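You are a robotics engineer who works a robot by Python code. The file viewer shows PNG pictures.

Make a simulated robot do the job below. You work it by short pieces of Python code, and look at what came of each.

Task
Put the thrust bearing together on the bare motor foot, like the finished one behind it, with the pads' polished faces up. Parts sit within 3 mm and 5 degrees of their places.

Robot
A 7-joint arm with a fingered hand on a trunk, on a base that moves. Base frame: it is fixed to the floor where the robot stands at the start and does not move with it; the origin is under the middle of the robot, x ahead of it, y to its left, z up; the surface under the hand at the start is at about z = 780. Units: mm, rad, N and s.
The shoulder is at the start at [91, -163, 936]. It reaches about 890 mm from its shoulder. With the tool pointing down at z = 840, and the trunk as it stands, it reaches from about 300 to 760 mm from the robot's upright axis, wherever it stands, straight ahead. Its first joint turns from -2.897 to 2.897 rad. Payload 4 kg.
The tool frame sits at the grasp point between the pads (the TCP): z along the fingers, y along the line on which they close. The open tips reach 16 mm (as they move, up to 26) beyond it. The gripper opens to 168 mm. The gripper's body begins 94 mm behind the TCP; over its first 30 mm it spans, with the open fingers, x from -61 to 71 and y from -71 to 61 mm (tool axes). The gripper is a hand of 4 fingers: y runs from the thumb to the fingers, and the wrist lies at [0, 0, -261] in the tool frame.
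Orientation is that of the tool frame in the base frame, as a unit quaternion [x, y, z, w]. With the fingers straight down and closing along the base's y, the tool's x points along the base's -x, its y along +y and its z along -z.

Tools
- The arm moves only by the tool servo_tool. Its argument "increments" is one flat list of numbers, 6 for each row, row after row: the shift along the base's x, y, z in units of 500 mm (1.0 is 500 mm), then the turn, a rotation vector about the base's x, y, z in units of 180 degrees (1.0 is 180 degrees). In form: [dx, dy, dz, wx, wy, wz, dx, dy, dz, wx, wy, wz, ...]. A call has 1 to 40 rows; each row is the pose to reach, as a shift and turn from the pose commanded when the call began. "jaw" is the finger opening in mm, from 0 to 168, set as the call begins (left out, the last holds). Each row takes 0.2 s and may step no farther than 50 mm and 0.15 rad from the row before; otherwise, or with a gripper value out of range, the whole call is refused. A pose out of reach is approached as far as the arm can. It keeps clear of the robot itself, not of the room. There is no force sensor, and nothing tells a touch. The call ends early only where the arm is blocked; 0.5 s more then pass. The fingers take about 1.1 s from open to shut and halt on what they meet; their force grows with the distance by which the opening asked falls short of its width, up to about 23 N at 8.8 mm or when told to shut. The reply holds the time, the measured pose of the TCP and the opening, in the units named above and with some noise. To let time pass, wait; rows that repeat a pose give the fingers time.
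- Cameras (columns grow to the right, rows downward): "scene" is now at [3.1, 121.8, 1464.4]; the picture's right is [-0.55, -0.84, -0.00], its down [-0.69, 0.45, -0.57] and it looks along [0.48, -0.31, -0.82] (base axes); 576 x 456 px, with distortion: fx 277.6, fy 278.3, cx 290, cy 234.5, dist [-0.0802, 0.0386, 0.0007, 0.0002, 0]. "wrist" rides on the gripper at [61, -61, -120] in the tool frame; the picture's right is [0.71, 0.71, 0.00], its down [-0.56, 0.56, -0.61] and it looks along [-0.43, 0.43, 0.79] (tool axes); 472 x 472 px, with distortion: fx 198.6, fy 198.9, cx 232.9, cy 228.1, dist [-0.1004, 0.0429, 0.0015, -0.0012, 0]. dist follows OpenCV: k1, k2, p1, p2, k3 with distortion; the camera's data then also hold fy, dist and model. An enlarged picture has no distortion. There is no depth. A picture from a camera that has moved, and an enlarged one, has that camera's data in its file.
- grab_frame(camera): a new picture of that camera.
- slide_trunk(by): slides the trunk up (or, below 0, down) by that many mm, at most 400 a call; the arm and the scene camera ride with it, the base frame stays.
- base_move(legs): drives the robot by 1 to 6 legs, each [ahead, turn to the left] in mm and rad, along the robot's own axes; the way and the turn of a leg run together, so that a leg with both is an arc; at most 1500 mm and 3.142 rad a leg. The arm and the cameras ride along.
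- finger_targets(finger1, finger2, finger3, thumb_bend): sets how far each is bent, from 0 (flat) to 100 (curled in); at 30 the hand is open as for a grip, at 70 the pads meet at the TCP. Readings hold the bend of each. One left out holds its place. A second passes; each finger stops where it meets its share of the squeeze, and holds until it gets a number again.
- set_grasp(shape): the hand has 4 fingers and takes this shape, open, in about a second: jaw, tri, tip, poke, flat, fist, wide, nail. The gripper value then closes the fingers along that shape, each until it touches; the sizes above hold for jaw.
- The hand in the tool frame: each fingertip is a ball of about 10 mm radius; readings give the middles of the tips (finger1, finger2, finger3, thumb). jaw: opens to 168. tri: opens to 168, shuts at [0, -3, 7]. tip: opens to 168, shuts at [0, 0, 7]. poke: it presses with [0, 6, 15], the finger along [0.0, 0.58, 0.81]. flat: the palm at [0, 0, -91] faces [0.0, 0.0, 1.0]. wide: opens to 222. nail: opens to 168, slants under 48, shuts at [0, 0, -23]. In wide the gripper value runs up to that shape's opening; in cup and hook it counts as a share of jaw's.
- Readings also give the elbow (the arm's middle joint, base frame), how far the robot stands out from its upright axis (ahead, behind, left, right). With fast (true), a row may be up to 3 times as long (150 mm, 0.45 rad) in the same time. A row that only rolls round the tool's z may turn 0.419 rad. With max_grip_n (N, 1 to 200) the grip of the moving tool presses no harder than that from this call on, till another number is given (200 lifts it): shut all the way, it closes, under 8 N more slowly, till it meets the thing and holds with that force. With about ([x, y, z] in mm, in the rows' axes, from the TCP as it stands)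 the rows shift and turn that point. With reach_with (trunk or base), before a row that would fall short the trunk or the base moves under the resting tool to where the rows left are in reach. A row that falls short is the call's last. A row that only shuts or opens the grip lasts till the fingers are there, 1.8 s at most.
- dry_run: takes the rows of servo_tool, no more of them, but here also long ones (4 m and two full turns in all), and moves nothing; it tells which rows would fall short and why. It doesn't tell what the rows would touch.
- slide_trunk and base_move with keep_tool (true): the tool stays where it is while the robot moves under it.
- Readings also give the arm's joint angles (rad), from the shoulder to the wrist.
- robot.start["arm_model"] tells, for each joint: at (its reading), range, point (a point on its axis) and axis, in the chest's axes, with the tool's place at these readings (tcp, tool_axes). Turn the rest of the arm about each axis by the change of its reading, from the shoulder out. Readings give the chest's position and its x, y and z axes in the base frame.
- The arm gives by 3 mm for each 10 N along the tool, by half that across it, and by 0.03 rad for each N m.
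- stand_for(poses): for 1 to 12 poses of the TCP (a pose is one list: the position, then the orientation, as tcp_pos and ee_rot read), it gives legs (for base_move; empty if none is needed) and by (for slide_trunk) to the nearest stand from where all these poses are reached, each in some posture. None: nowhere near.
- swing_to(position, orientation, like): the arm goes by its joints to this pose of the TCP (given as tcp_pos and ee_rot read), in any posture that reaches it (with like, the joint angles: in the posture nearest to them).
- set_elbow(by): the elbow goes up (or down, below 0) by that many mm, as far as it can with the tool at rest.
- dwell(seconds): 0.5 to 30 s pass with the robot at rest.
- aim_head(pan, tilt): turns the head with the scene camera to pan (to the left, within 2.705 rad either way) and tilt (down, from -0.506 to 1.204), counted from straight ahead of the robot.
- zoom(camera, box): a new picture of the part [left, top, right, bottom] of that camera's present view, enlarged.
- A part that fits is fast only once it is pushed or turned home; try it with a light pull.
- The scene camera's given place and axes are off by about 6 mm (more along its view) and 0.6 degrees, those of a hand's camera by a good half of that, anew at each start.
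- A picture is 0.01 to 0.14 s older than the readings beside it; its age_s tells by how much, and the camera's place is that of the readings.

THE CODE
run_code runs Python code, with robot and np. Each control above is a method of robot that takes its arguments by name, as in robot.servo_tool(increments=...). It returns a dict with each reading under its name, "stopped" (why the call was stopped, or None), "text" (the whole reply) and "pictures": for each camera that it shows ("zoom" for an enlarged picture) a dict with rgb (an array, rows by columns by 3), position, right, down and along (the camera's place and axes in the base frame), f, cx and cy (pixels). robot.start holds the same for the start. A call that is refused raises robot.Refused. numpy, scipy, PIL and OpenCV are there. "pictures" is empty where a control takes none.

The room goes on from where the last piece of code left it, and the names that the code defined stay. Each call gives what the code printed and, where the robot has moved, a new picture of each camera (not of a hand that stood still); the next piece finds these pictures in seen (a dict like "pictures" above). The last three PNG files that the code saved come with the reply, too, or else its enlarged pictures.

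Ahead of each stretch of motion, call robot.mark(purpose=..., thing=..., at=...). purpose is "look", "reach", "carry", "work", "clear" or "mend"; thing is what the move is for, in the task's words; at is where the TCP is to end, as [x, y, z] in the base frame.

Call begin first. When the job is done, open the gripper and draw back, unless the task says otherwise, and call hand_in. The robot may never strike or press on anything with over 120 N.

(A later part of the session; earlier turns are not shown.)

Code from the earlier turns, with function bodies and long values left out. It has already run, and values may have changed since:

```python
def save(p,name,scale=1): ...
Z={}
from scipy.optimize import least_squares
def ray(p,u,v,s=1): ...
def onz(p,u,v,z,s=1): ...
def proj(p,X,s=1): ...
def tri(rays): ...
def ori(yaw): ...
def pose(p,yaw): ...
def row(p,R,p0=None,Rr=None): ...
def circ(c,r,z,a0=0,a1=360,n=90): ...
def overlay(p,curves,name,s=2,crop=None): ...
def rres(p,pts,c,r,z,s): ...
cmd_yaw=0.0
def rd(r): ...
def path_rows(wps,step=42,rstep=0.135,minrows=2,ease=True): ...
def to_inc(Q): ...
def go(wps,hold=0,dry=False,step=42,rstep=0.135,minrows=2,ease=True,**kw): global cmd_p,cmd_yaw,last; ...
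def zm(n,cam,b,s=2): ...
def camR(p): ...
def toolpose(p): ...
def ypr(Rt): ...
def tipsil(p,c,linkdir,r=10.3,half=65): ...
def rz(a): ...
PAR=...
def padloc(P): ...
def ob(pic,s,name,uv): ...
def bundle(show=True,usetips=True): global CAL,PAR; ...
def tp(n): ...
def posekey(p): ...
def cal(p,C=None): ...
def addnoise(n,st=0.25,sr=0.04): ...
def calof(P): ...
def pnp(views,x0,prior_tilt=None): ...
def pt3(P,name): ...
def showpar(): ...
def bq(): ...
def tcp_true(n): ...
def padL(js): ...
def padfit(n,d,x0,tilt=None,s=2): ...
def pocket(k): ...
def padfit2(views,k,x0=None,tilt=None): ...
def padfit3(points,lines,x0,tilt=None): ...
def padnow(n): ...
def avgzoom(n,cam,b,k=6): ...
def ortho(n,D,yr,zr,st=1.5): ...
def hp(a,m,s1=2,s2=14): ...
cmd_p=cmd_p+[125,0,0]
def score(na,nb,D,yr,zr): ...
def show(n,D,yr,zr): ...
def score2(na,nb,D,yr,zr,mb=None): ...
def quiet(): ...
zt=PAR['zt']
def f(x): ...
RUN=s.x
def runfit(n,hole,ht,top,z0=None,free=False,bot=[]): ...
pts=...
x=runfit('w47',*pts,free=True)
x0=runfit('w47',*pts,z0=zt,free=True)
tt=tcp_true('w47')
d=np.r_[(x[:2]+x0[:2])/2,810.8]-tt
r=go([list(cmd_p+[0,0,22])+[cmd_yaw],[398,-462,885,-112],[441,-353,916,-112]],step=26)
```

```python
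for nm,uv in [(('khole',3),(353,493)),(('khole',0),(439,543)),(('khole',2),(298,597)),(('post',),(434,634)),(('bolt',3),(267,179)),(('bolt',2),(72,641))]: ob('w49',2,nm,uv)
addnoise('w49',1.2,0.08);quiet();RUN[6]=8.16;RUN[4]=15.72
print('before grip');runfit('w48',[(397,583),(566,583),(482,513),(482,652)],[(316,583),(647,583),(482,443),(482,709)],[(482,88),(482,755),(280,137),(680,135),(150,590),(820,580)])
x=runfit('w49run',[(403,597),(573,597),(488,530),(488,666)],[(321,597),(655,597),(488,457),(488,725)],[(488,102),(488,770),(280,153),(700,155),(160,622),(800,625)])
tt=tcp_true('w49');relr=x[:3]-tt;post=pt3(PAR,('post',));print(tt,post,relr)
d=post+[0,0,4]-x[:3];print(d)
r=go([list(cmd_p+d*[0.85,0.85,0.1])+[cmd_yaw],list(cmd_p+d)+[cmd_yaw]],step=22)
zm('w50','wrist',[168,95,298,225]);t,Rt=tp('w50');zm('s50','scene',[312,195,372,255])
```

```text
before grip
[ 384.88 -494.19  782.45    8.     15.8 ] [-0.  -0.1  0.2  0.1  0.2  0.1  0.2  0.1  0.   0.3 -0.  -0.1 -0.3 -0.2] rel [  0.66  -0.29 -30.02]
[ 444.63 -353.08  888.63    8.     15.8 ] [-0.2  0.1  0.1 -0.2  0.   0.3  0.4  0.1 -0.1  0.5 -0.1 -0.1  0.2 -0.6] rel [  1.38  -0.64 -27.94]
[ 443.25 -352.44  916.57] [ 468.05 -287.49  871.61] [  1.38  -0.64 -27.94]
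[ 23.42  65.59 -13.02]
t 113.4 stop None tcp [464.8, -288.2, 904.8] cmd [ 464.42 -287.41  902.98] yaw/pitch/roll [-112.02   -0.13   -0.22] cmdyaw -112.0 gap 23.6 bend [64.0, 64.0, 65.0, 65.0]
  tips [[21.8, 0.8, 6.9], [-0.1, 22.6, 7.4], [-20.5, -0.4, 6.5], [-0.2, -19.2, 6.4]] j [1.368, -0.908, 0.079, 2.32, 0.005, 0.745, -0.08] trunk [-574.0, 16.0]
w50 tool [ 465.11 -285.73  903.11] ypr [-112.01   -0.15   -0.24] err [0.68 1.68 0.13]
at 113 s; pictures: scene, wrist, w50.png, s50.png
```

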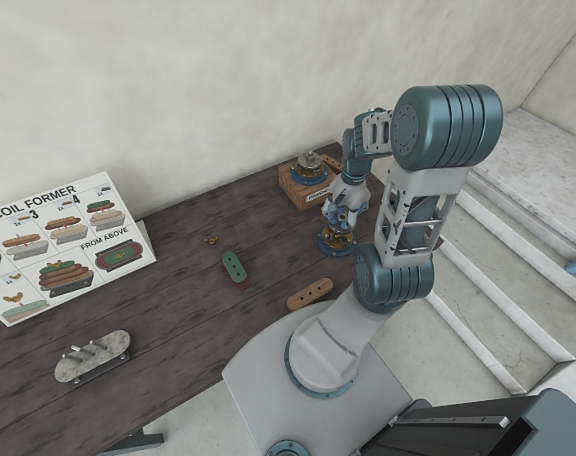

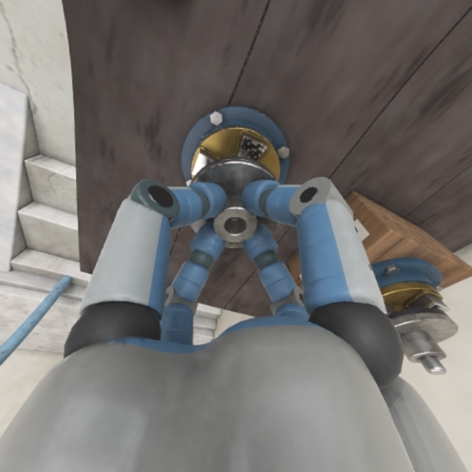

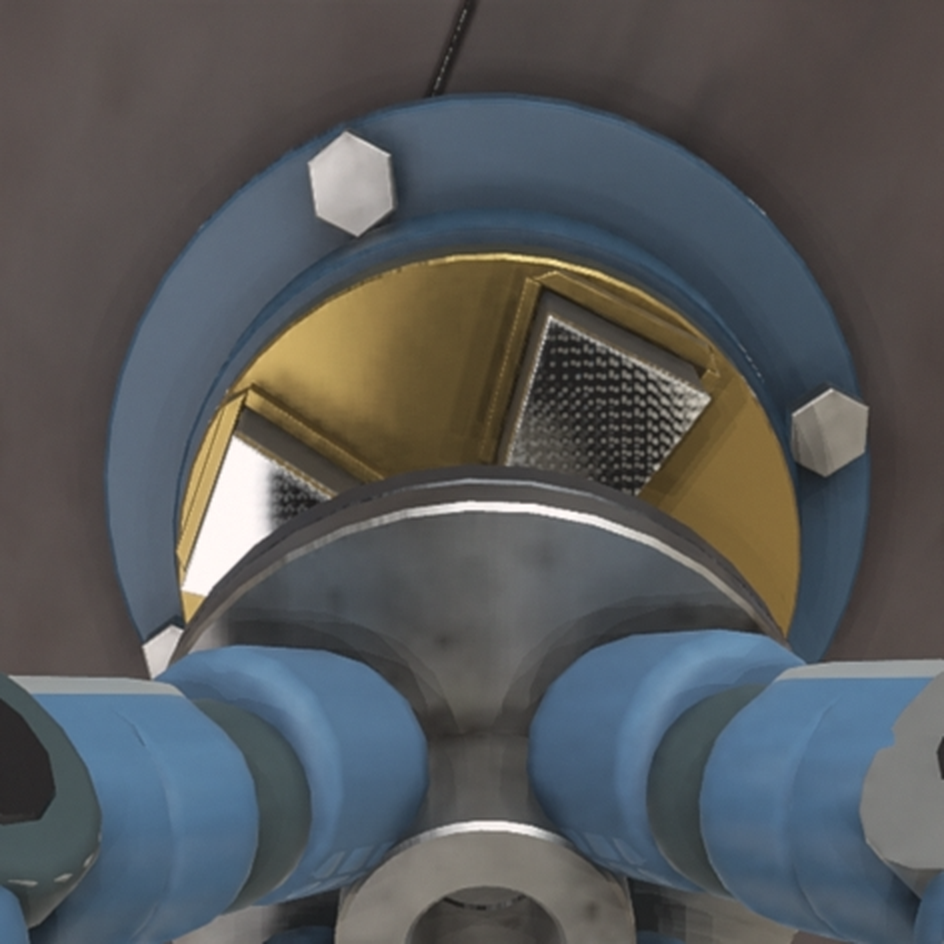

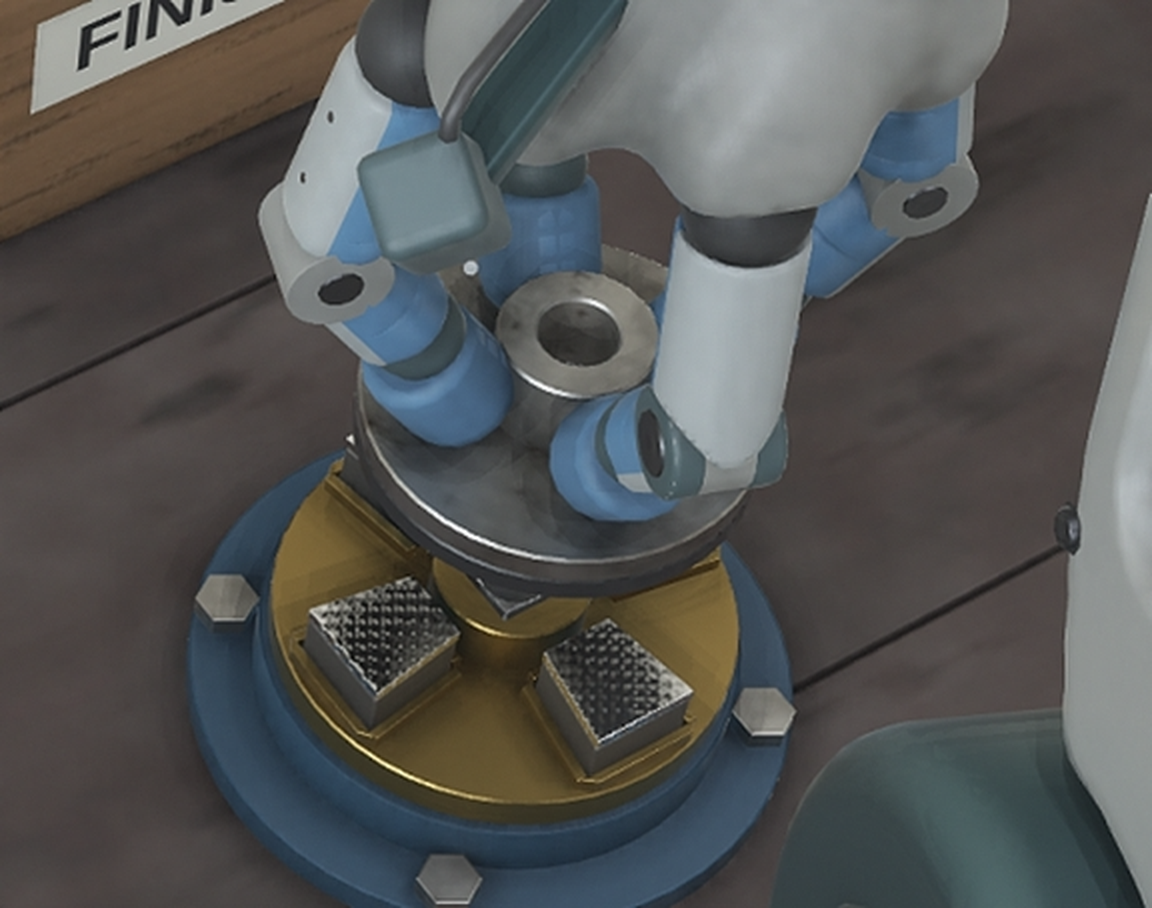

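```python
for nm,uv in [(('bolt',3),(352,183)),(('bolt',0),(830,432)),(('kp',1,1),(543,286)),(('kp',1,-1),(709,367)),(('kp',2,-1),(245,403))]: ob('w50',2,nm,uv)
for nm,uv in [(('bolt',0),(226,594)),(('bolt',2),(764,708)),(('bolt',3),(449,875)),(('khole',3),(506,619))]: ob('s50',2,nm,uv)
addnoise('w50',1.0,0.06);addnoise('s50',1.5,0.05);quiet()
tt=tcp_true('w50');post=pt3(PAR,('post',));print(tt,post)
rel=np.array([1.45,-0.7,-28.8]);print('wrist: runner - post',tt+rel-post)
p=cal(Z['s50'])
for zb in (tt[2]-28,tt[2]-29.8):
    s=least_squares(lambda c:rres(p,[(539,333),(619,335),(579,302),(579,365)],c,8.1,zb+RUN[5],2)+rres(p,[(497,330),(579,272),(579,397)],c,15.75,zb+RUN[5],2)+rres(p,[(565,563),(440,517),(375,440)],c,RUN[2],zb+RUN[3],2),[468,-287]);print('scene',zb,s.x-post[:2],np.round(s.fun,1))
```

```text
[ 465.54 -286.68  903.46] [ 468.06 -287.45  871.6 ]
wrist: runner - post [-1.07  0.07  3.06]
scene 875.4609288545578 [-2.01  0.6 ] [-0.1 -0.5 -0.2 -0.2  0.4 -0.2  0.1  0.2 -0.3 -0.7]
scene 873.6609288545578 [-1.05 -0.48] [-0.1 -0.5 -0.1 -0.2  0.4 -0.1  0.1  0.3 -0.2 -0.6]
at 113 s; pictures: none, as the robot has not moved
```

```python
r=go([list(cmd_p+[1.2,0,-1.2])+[cmd_yaw],list(cmd_p+[1.2,0,-9])+[cmd_yaw]],step=2.2,ease=False)
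zm('w51','wrist',[168,110,298,260]);t,Rt=tp('w51');zm('s51','scene',[312,195,372,255])
```

```text
t 114.9 stop None tcp [468.4, -288.4, 896.9] cmd [ 465.62 -287.41  893.98] yaw/pitch/roll [-112.02   -0.13   -0.22] cmdyaw -112.0 gap 23.8 bend [64.0, 64.0, 65.0, 65.0]
  tips [[21.8, 0.8, 6.9], [-0.1, 22.6, 7.4], [-20.5, -0.4, 6.5], [-0.2, -19.2, 6.4]] j [1.365, -0.901, 0.108, 2.321, 0.005, 0.714, -0.084] trunk [-574.0, 16.0]
w51 tool [ 468.12 -286.27  896.31] ypr [-112.02   -0.18   -0.26] err [2.5  1.14 2.33]
at 115 s; pictures: scene, wrist, w51.png, s51.png
```

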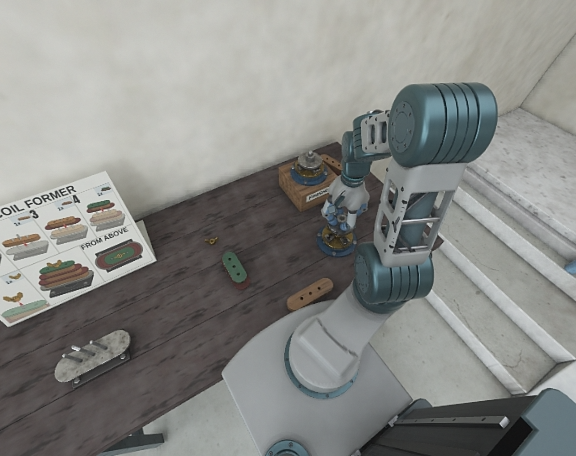

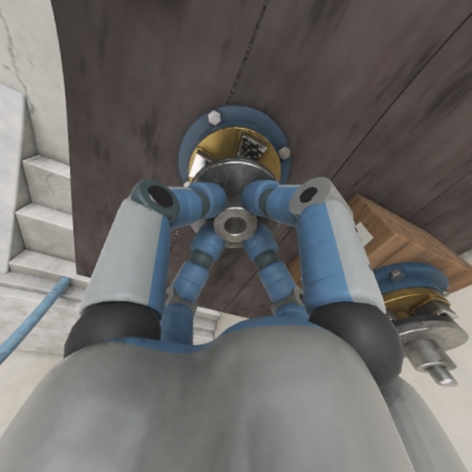

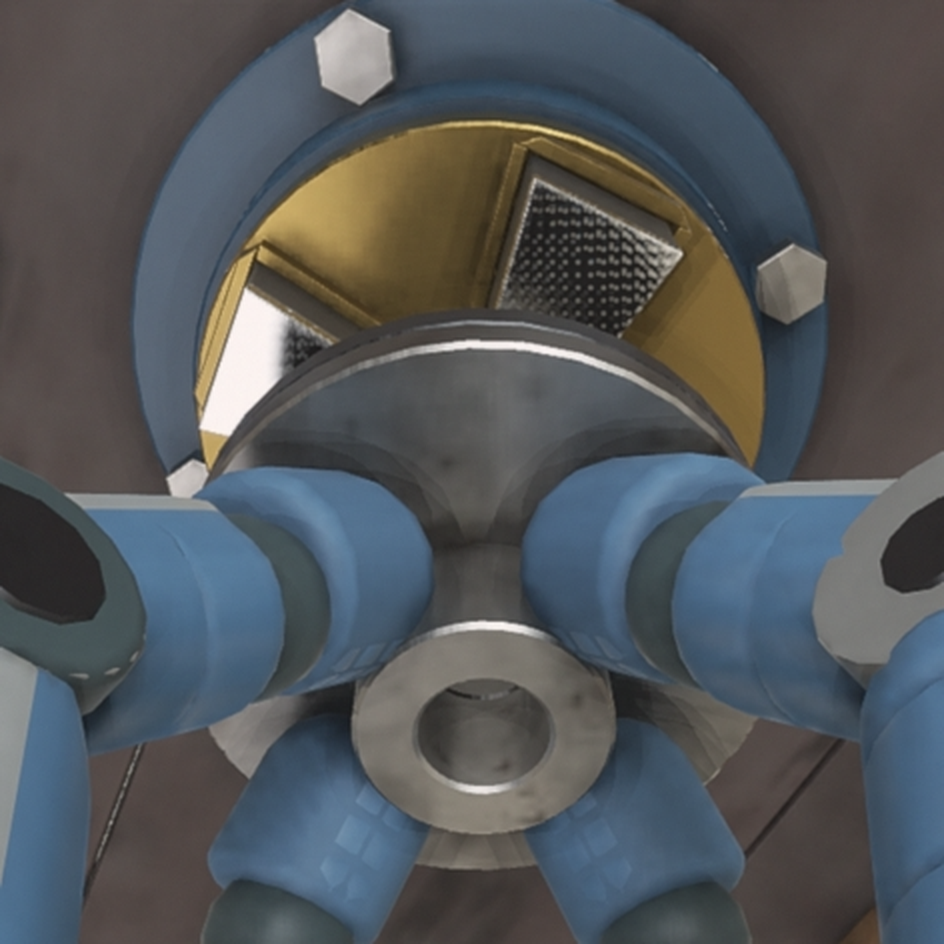

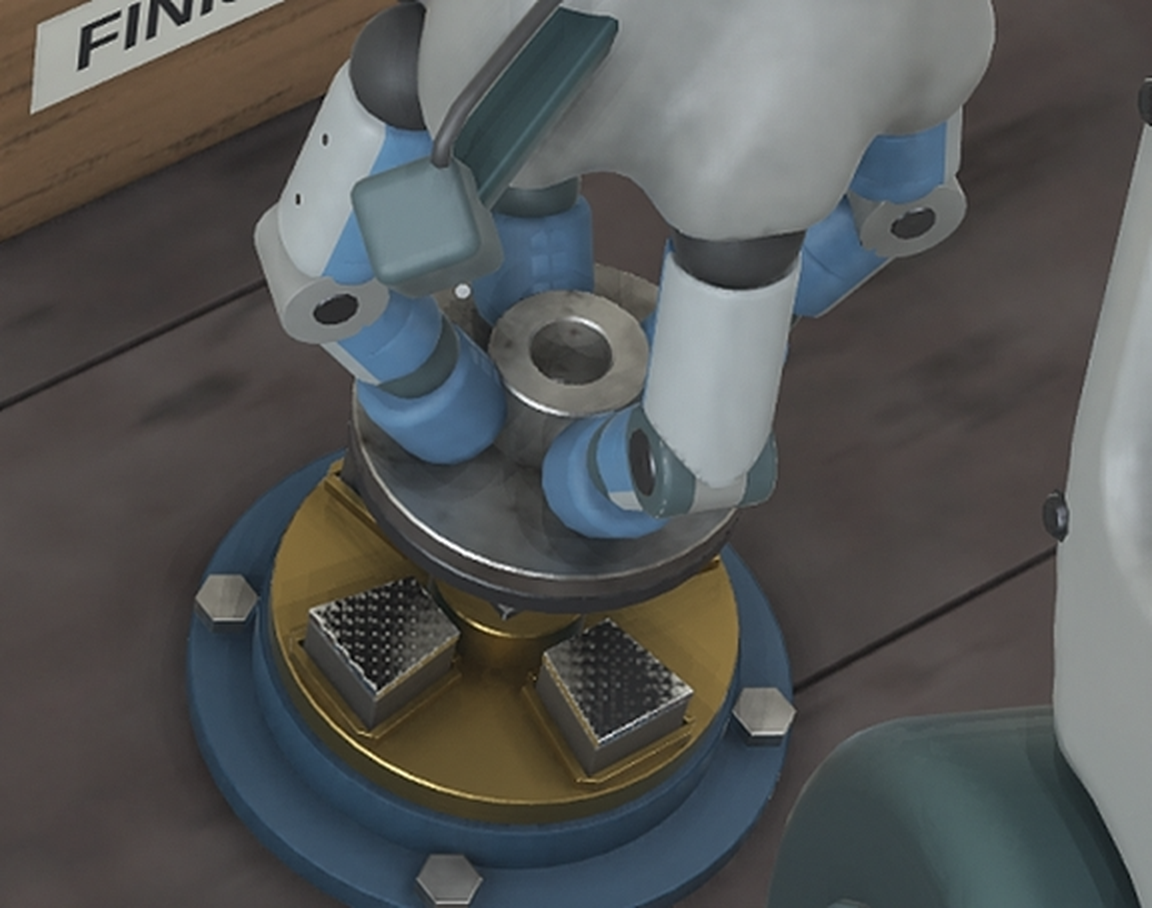

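```python
for nm,uv in [(('bolt',3),(355,56)),(('bolt',0),(791,283)),(('kp',1,1),(530,151)),(('kp',1,-1),(683,229)),(('kp',2,-1),(256,260))]: ob('w51',2,nm,uv)
addnoise('w51',1.0,0.06);quiet()
x=runfit('w51',[(414,735),(554,735),(484,679),(484,791)],[(352,735),(615,735),(484,621),(484,834)],[(484,340),(484,870),(300,381),(670,384),(230,757),(735,760)])
tt=tcp_true('w51');print(tt,tt+rel-post,x[:3]-post)
```

```text
[ 468.27 -287.06  868.53    8.     15.8 ] [ 0.1  0.2  0.1  0.3 -0.1 -0.2  0.4 -0.1 -0.6  0.3  0.4  0.2 -0.3 -0.1] rel [  0.92   0.53 -26.48]
[ 467.34 -287.59  895.01] [ 0.74 -0.85 -5.38] [ 0.21  0.39 -3.06]
at 115 s; pictures: none, as the robot has not moved
```

```python
r=go([list(cmd_p+[-0.5,0.1,-37])+[cmd_yaw]],step=6)
zm('w52','wrist',[168,120,298,260]);t,Rt=tp('w52');zm('s52','scene',[312,205,368,260])
```

```text
t 117.3 stop None tcp [465.4, -288.4, 858.5] cmd [ 465.12 -287.31  856.98] yaw/pitch/roll [-112.02   -0.13   -0.22] cmdyaw -112.0 gap 23.8 bend [64.0, 64.0, 65.0, 65.0]
  tips [[21.8, 0.8, 6.9], [-0.1, 22.6, 7.4], [-20.5, -0.4, 6.5], [-0.2, -19.2, 6.4]] j [1.356, -0.888, 0.22, 2.354, 0.003, 0.571, -0.086] trunk [-574.0, 16.0]
w52 tool [ 466.5  -287.29  856.73] ypr [-112.16   -0.1    -0.26] err [ 1.37  0.01 -0.25]
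at 117 s; pictures: scene, wrist, w52.png, s52.png
```

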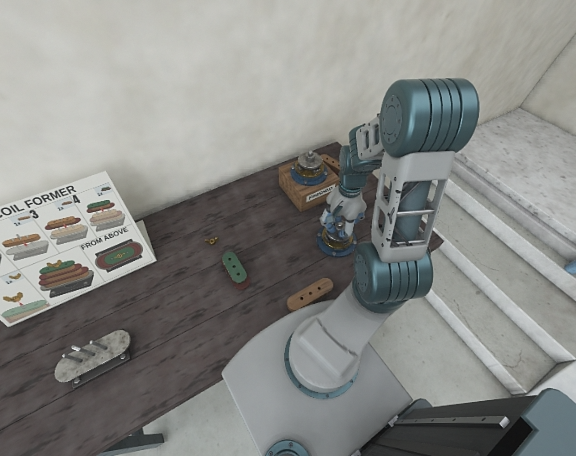

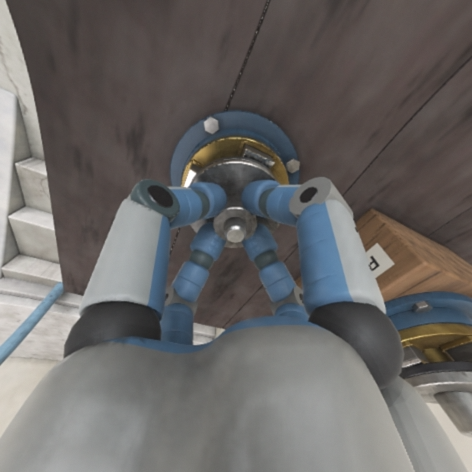

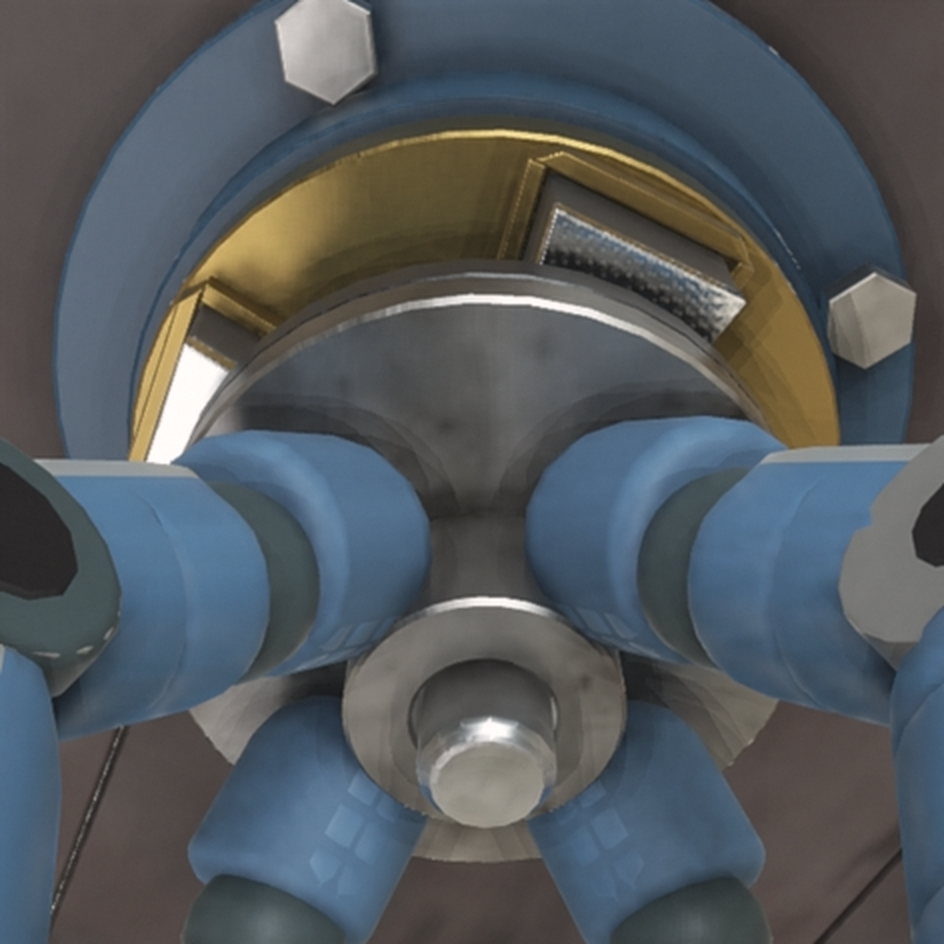

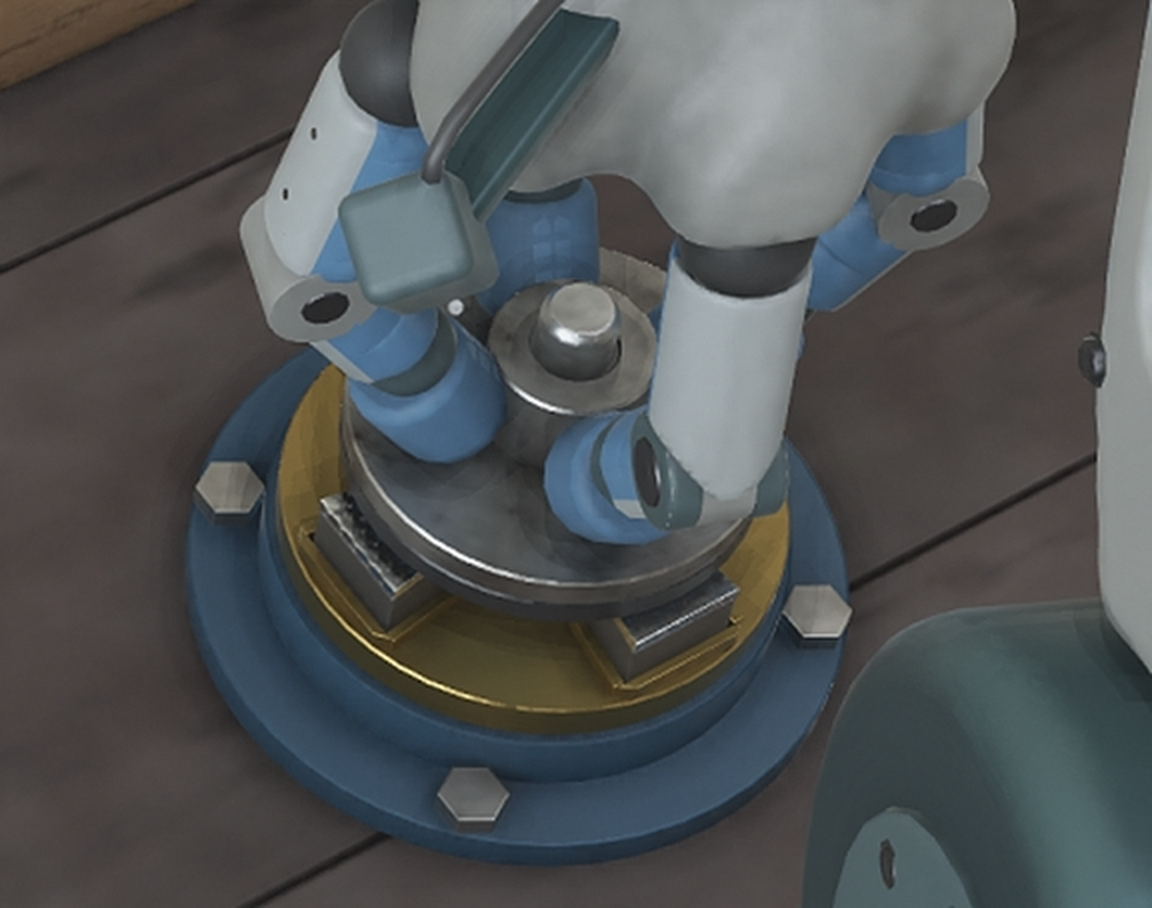

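```python
r=go([list(cmd_p+[0,0,-3.6])+[cmd_yaw]],step=2,ease=False)
robot.mark(purpose='clear',thing='steel runner',at=[440,-330,965])
r=go([list(cmd_p)+[cmd_yaw]],minrows=1,jaw=60)
r=go([list(cmd_p+[0,0,45])+[cmd_yaw],[440,-345,965,-112]],step=34)
zm('w53','wrist',[215,55,335,175]);t,Rt=tp('w53');zm('s53','scene',[312,208,364,260]);zm('s53fin','scene',[285,145,335,190])
```

```text
t 118.2 stop None tcp [466.3, -288.7, 858.3] cmd [ 465.12 -287.31  853.38] yaw/pitch/roll [-112.17    0.      0.  ] cmdyaw -112.0 gap 23.5 bend [64.0, 64.0, 65.0, 65.0]
  tips [[21.8, 0.8, 6.9], [-0.1, 22.6, 7.4], [-20.5, -0.4, 6.5], [-0.2, -19.2, 6.4]] j [1.356, -0.888, 0.223, 2.356, 0.002, 0.564, -0.087] trunk [-574.0, 16.0]
t 120.0 stop None tcp [465.8, -288.1, 854.8] cmd [ 465.12 -287.31  853.38] yaw/pitch/roll [-112.17   -0.1    -0.06] cmdyaw -112.0 gap 60.7 bend [56.0, 56.0, 56.0, 56.0]
  tips [[39.8, 0.2, 6.4], [0.0, 39.8, 7.1], [-39.2, 0.5, 6.3], [0.5, -39.1, 6.4]] j [1.356, -0.888, 0.229, 2.356, 0.003, 0.557, -0.087] trunk [-574.0, 16.0]
t 121.9 stop None tcp [440.7, -347.6, 966.0] cmd [ 440. -345.  965.] yaw/pitch/roll [-112.17   -0.1    -0.06] cmdyaw -112.0 gap 60.6 bend [56.0, 56.0, 56.0, 56.0]
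  tips [[38.8, -0.4, 5.4], [0.0, 39.8, 7.1], [-39.2, 0.5, 6.3], [0.5, -39.1, 6.4]] j [1.438, -0.782, 0.007, 2.147, 0.007, 0.99, -0.278] trunk [-574.0, 16.0]
w53 tool [ 440.79 -346.75  965.76] ypr [-112.1    -0.18   -0.22] err [ 0.79 -1.75  0.76]
at 122 s; pictures: scene, wrist, w53.png, s53.png, s53fin.png
```

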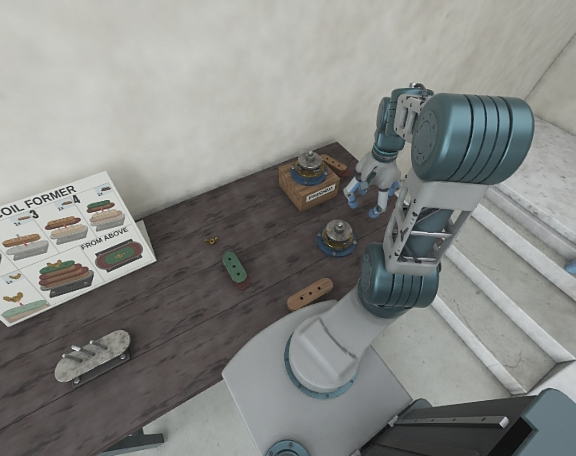

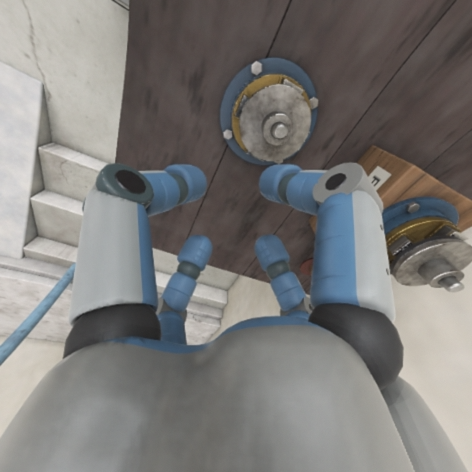

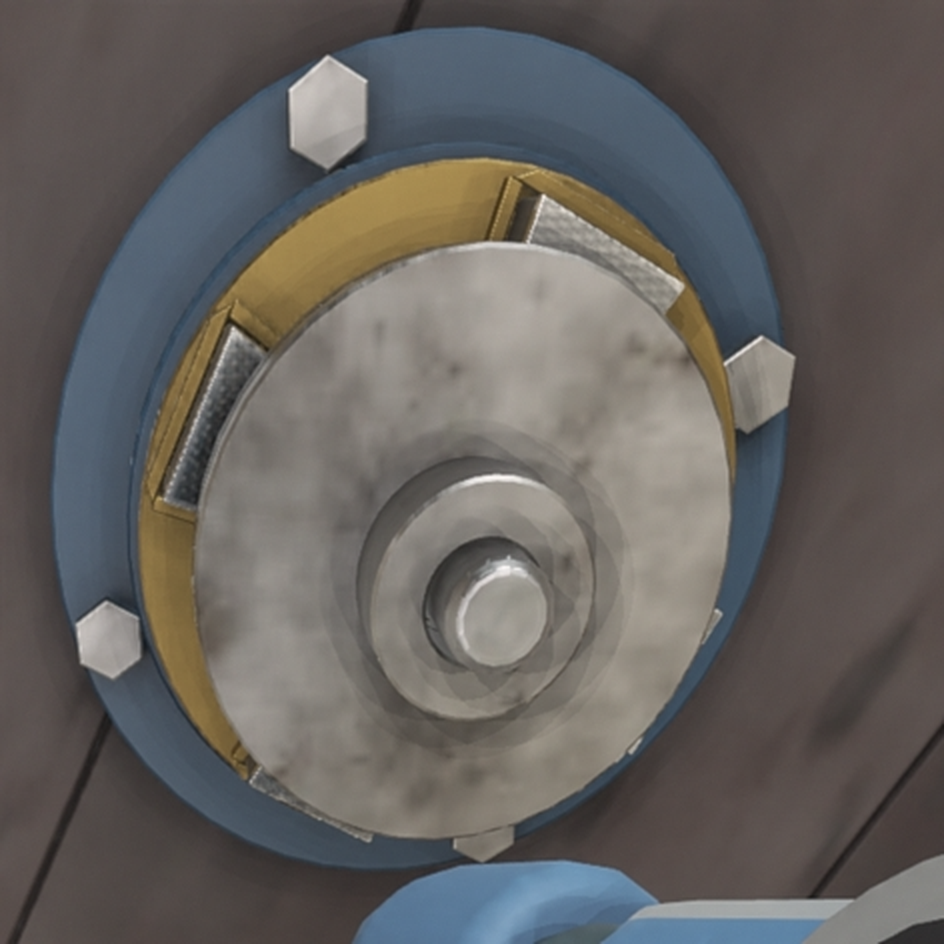

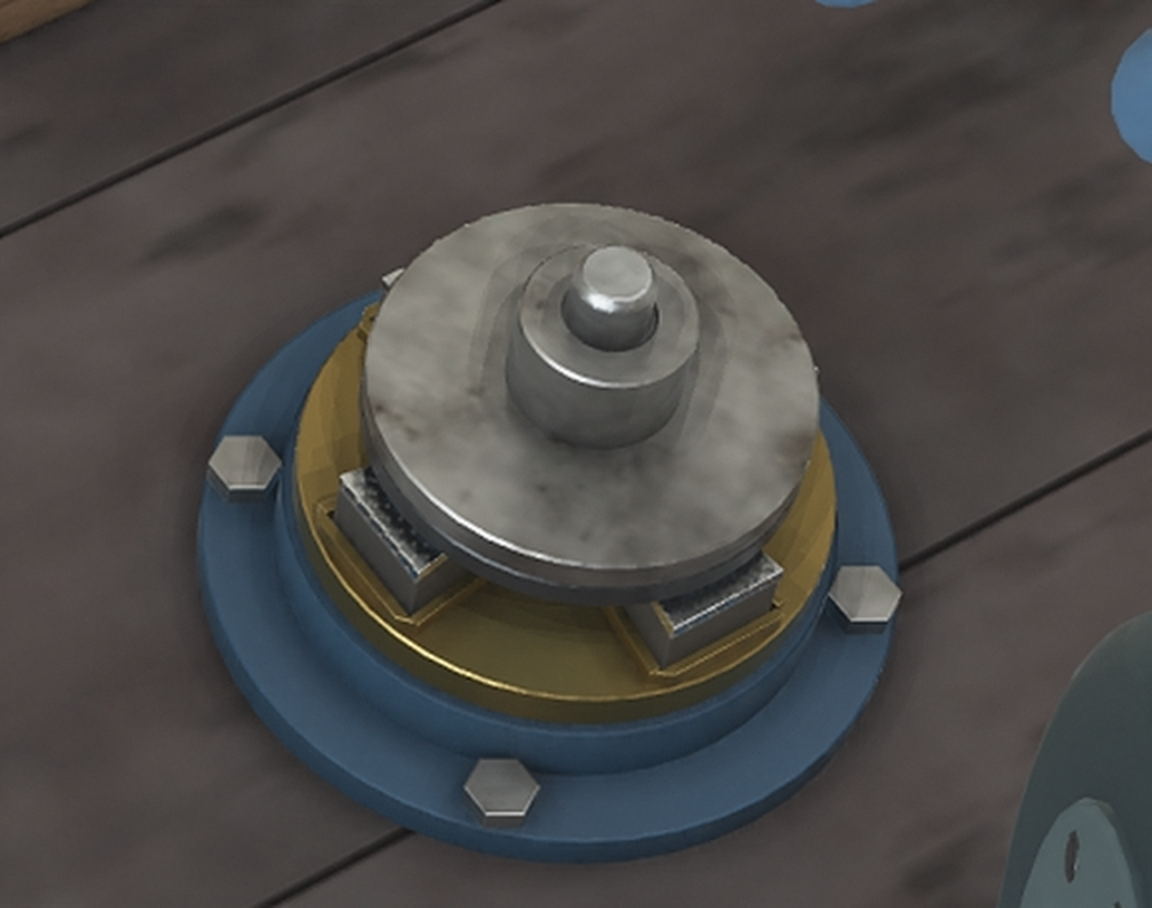

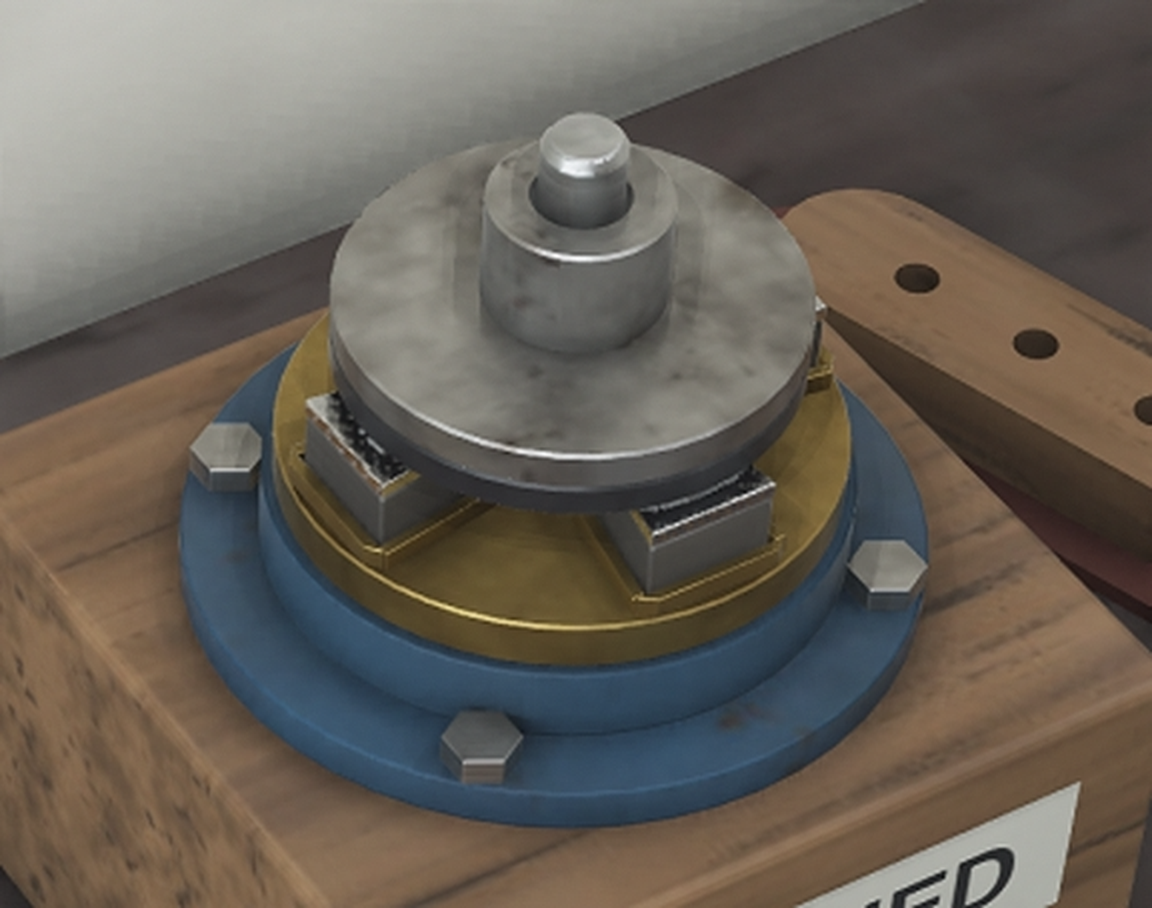

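```python
def protr(n,top,zt_,hub,disc):
    p=cal(Z[n]);T=onz(p,*top,zt_,2)
    s=least_squares(lambda x:rres(p,hub,T[:2],15.75,x[0],2)+rres(p,disc,T[:2],RUN[2],x[0]-(RUN[5]-RUN[3]),2),[zt_-14]);print(n,T,'post above hub',zt_-s.x[0],np.round(s.fun,1))
protr('s53',(617,274),871.6,[(519,313),(699,318),(605,388)],[(600,568),(365,365),(818,410),(580,204)])
protr('s53fin',(585,139),866.7+90.85,[(484,196),(677,198),(580,262)],[(570,459),(330,295),(816,305)])
```

```text
s53 [ 468.28 -287.34  871.6 ] post above hub 12.00066191359565 [-0.3  0.6  0.3 -0.2 -0.3  0.1 -0.2]
s53fin [ 709.83 -339.5   957.55] post above hub 12.25759659953735 [0.2 0.4 0.1 0.  0.2 0.3]
at 122 s; pictures: none, as the robot has not moved
```

Request:
hand_in()

```text
Handed in.
```

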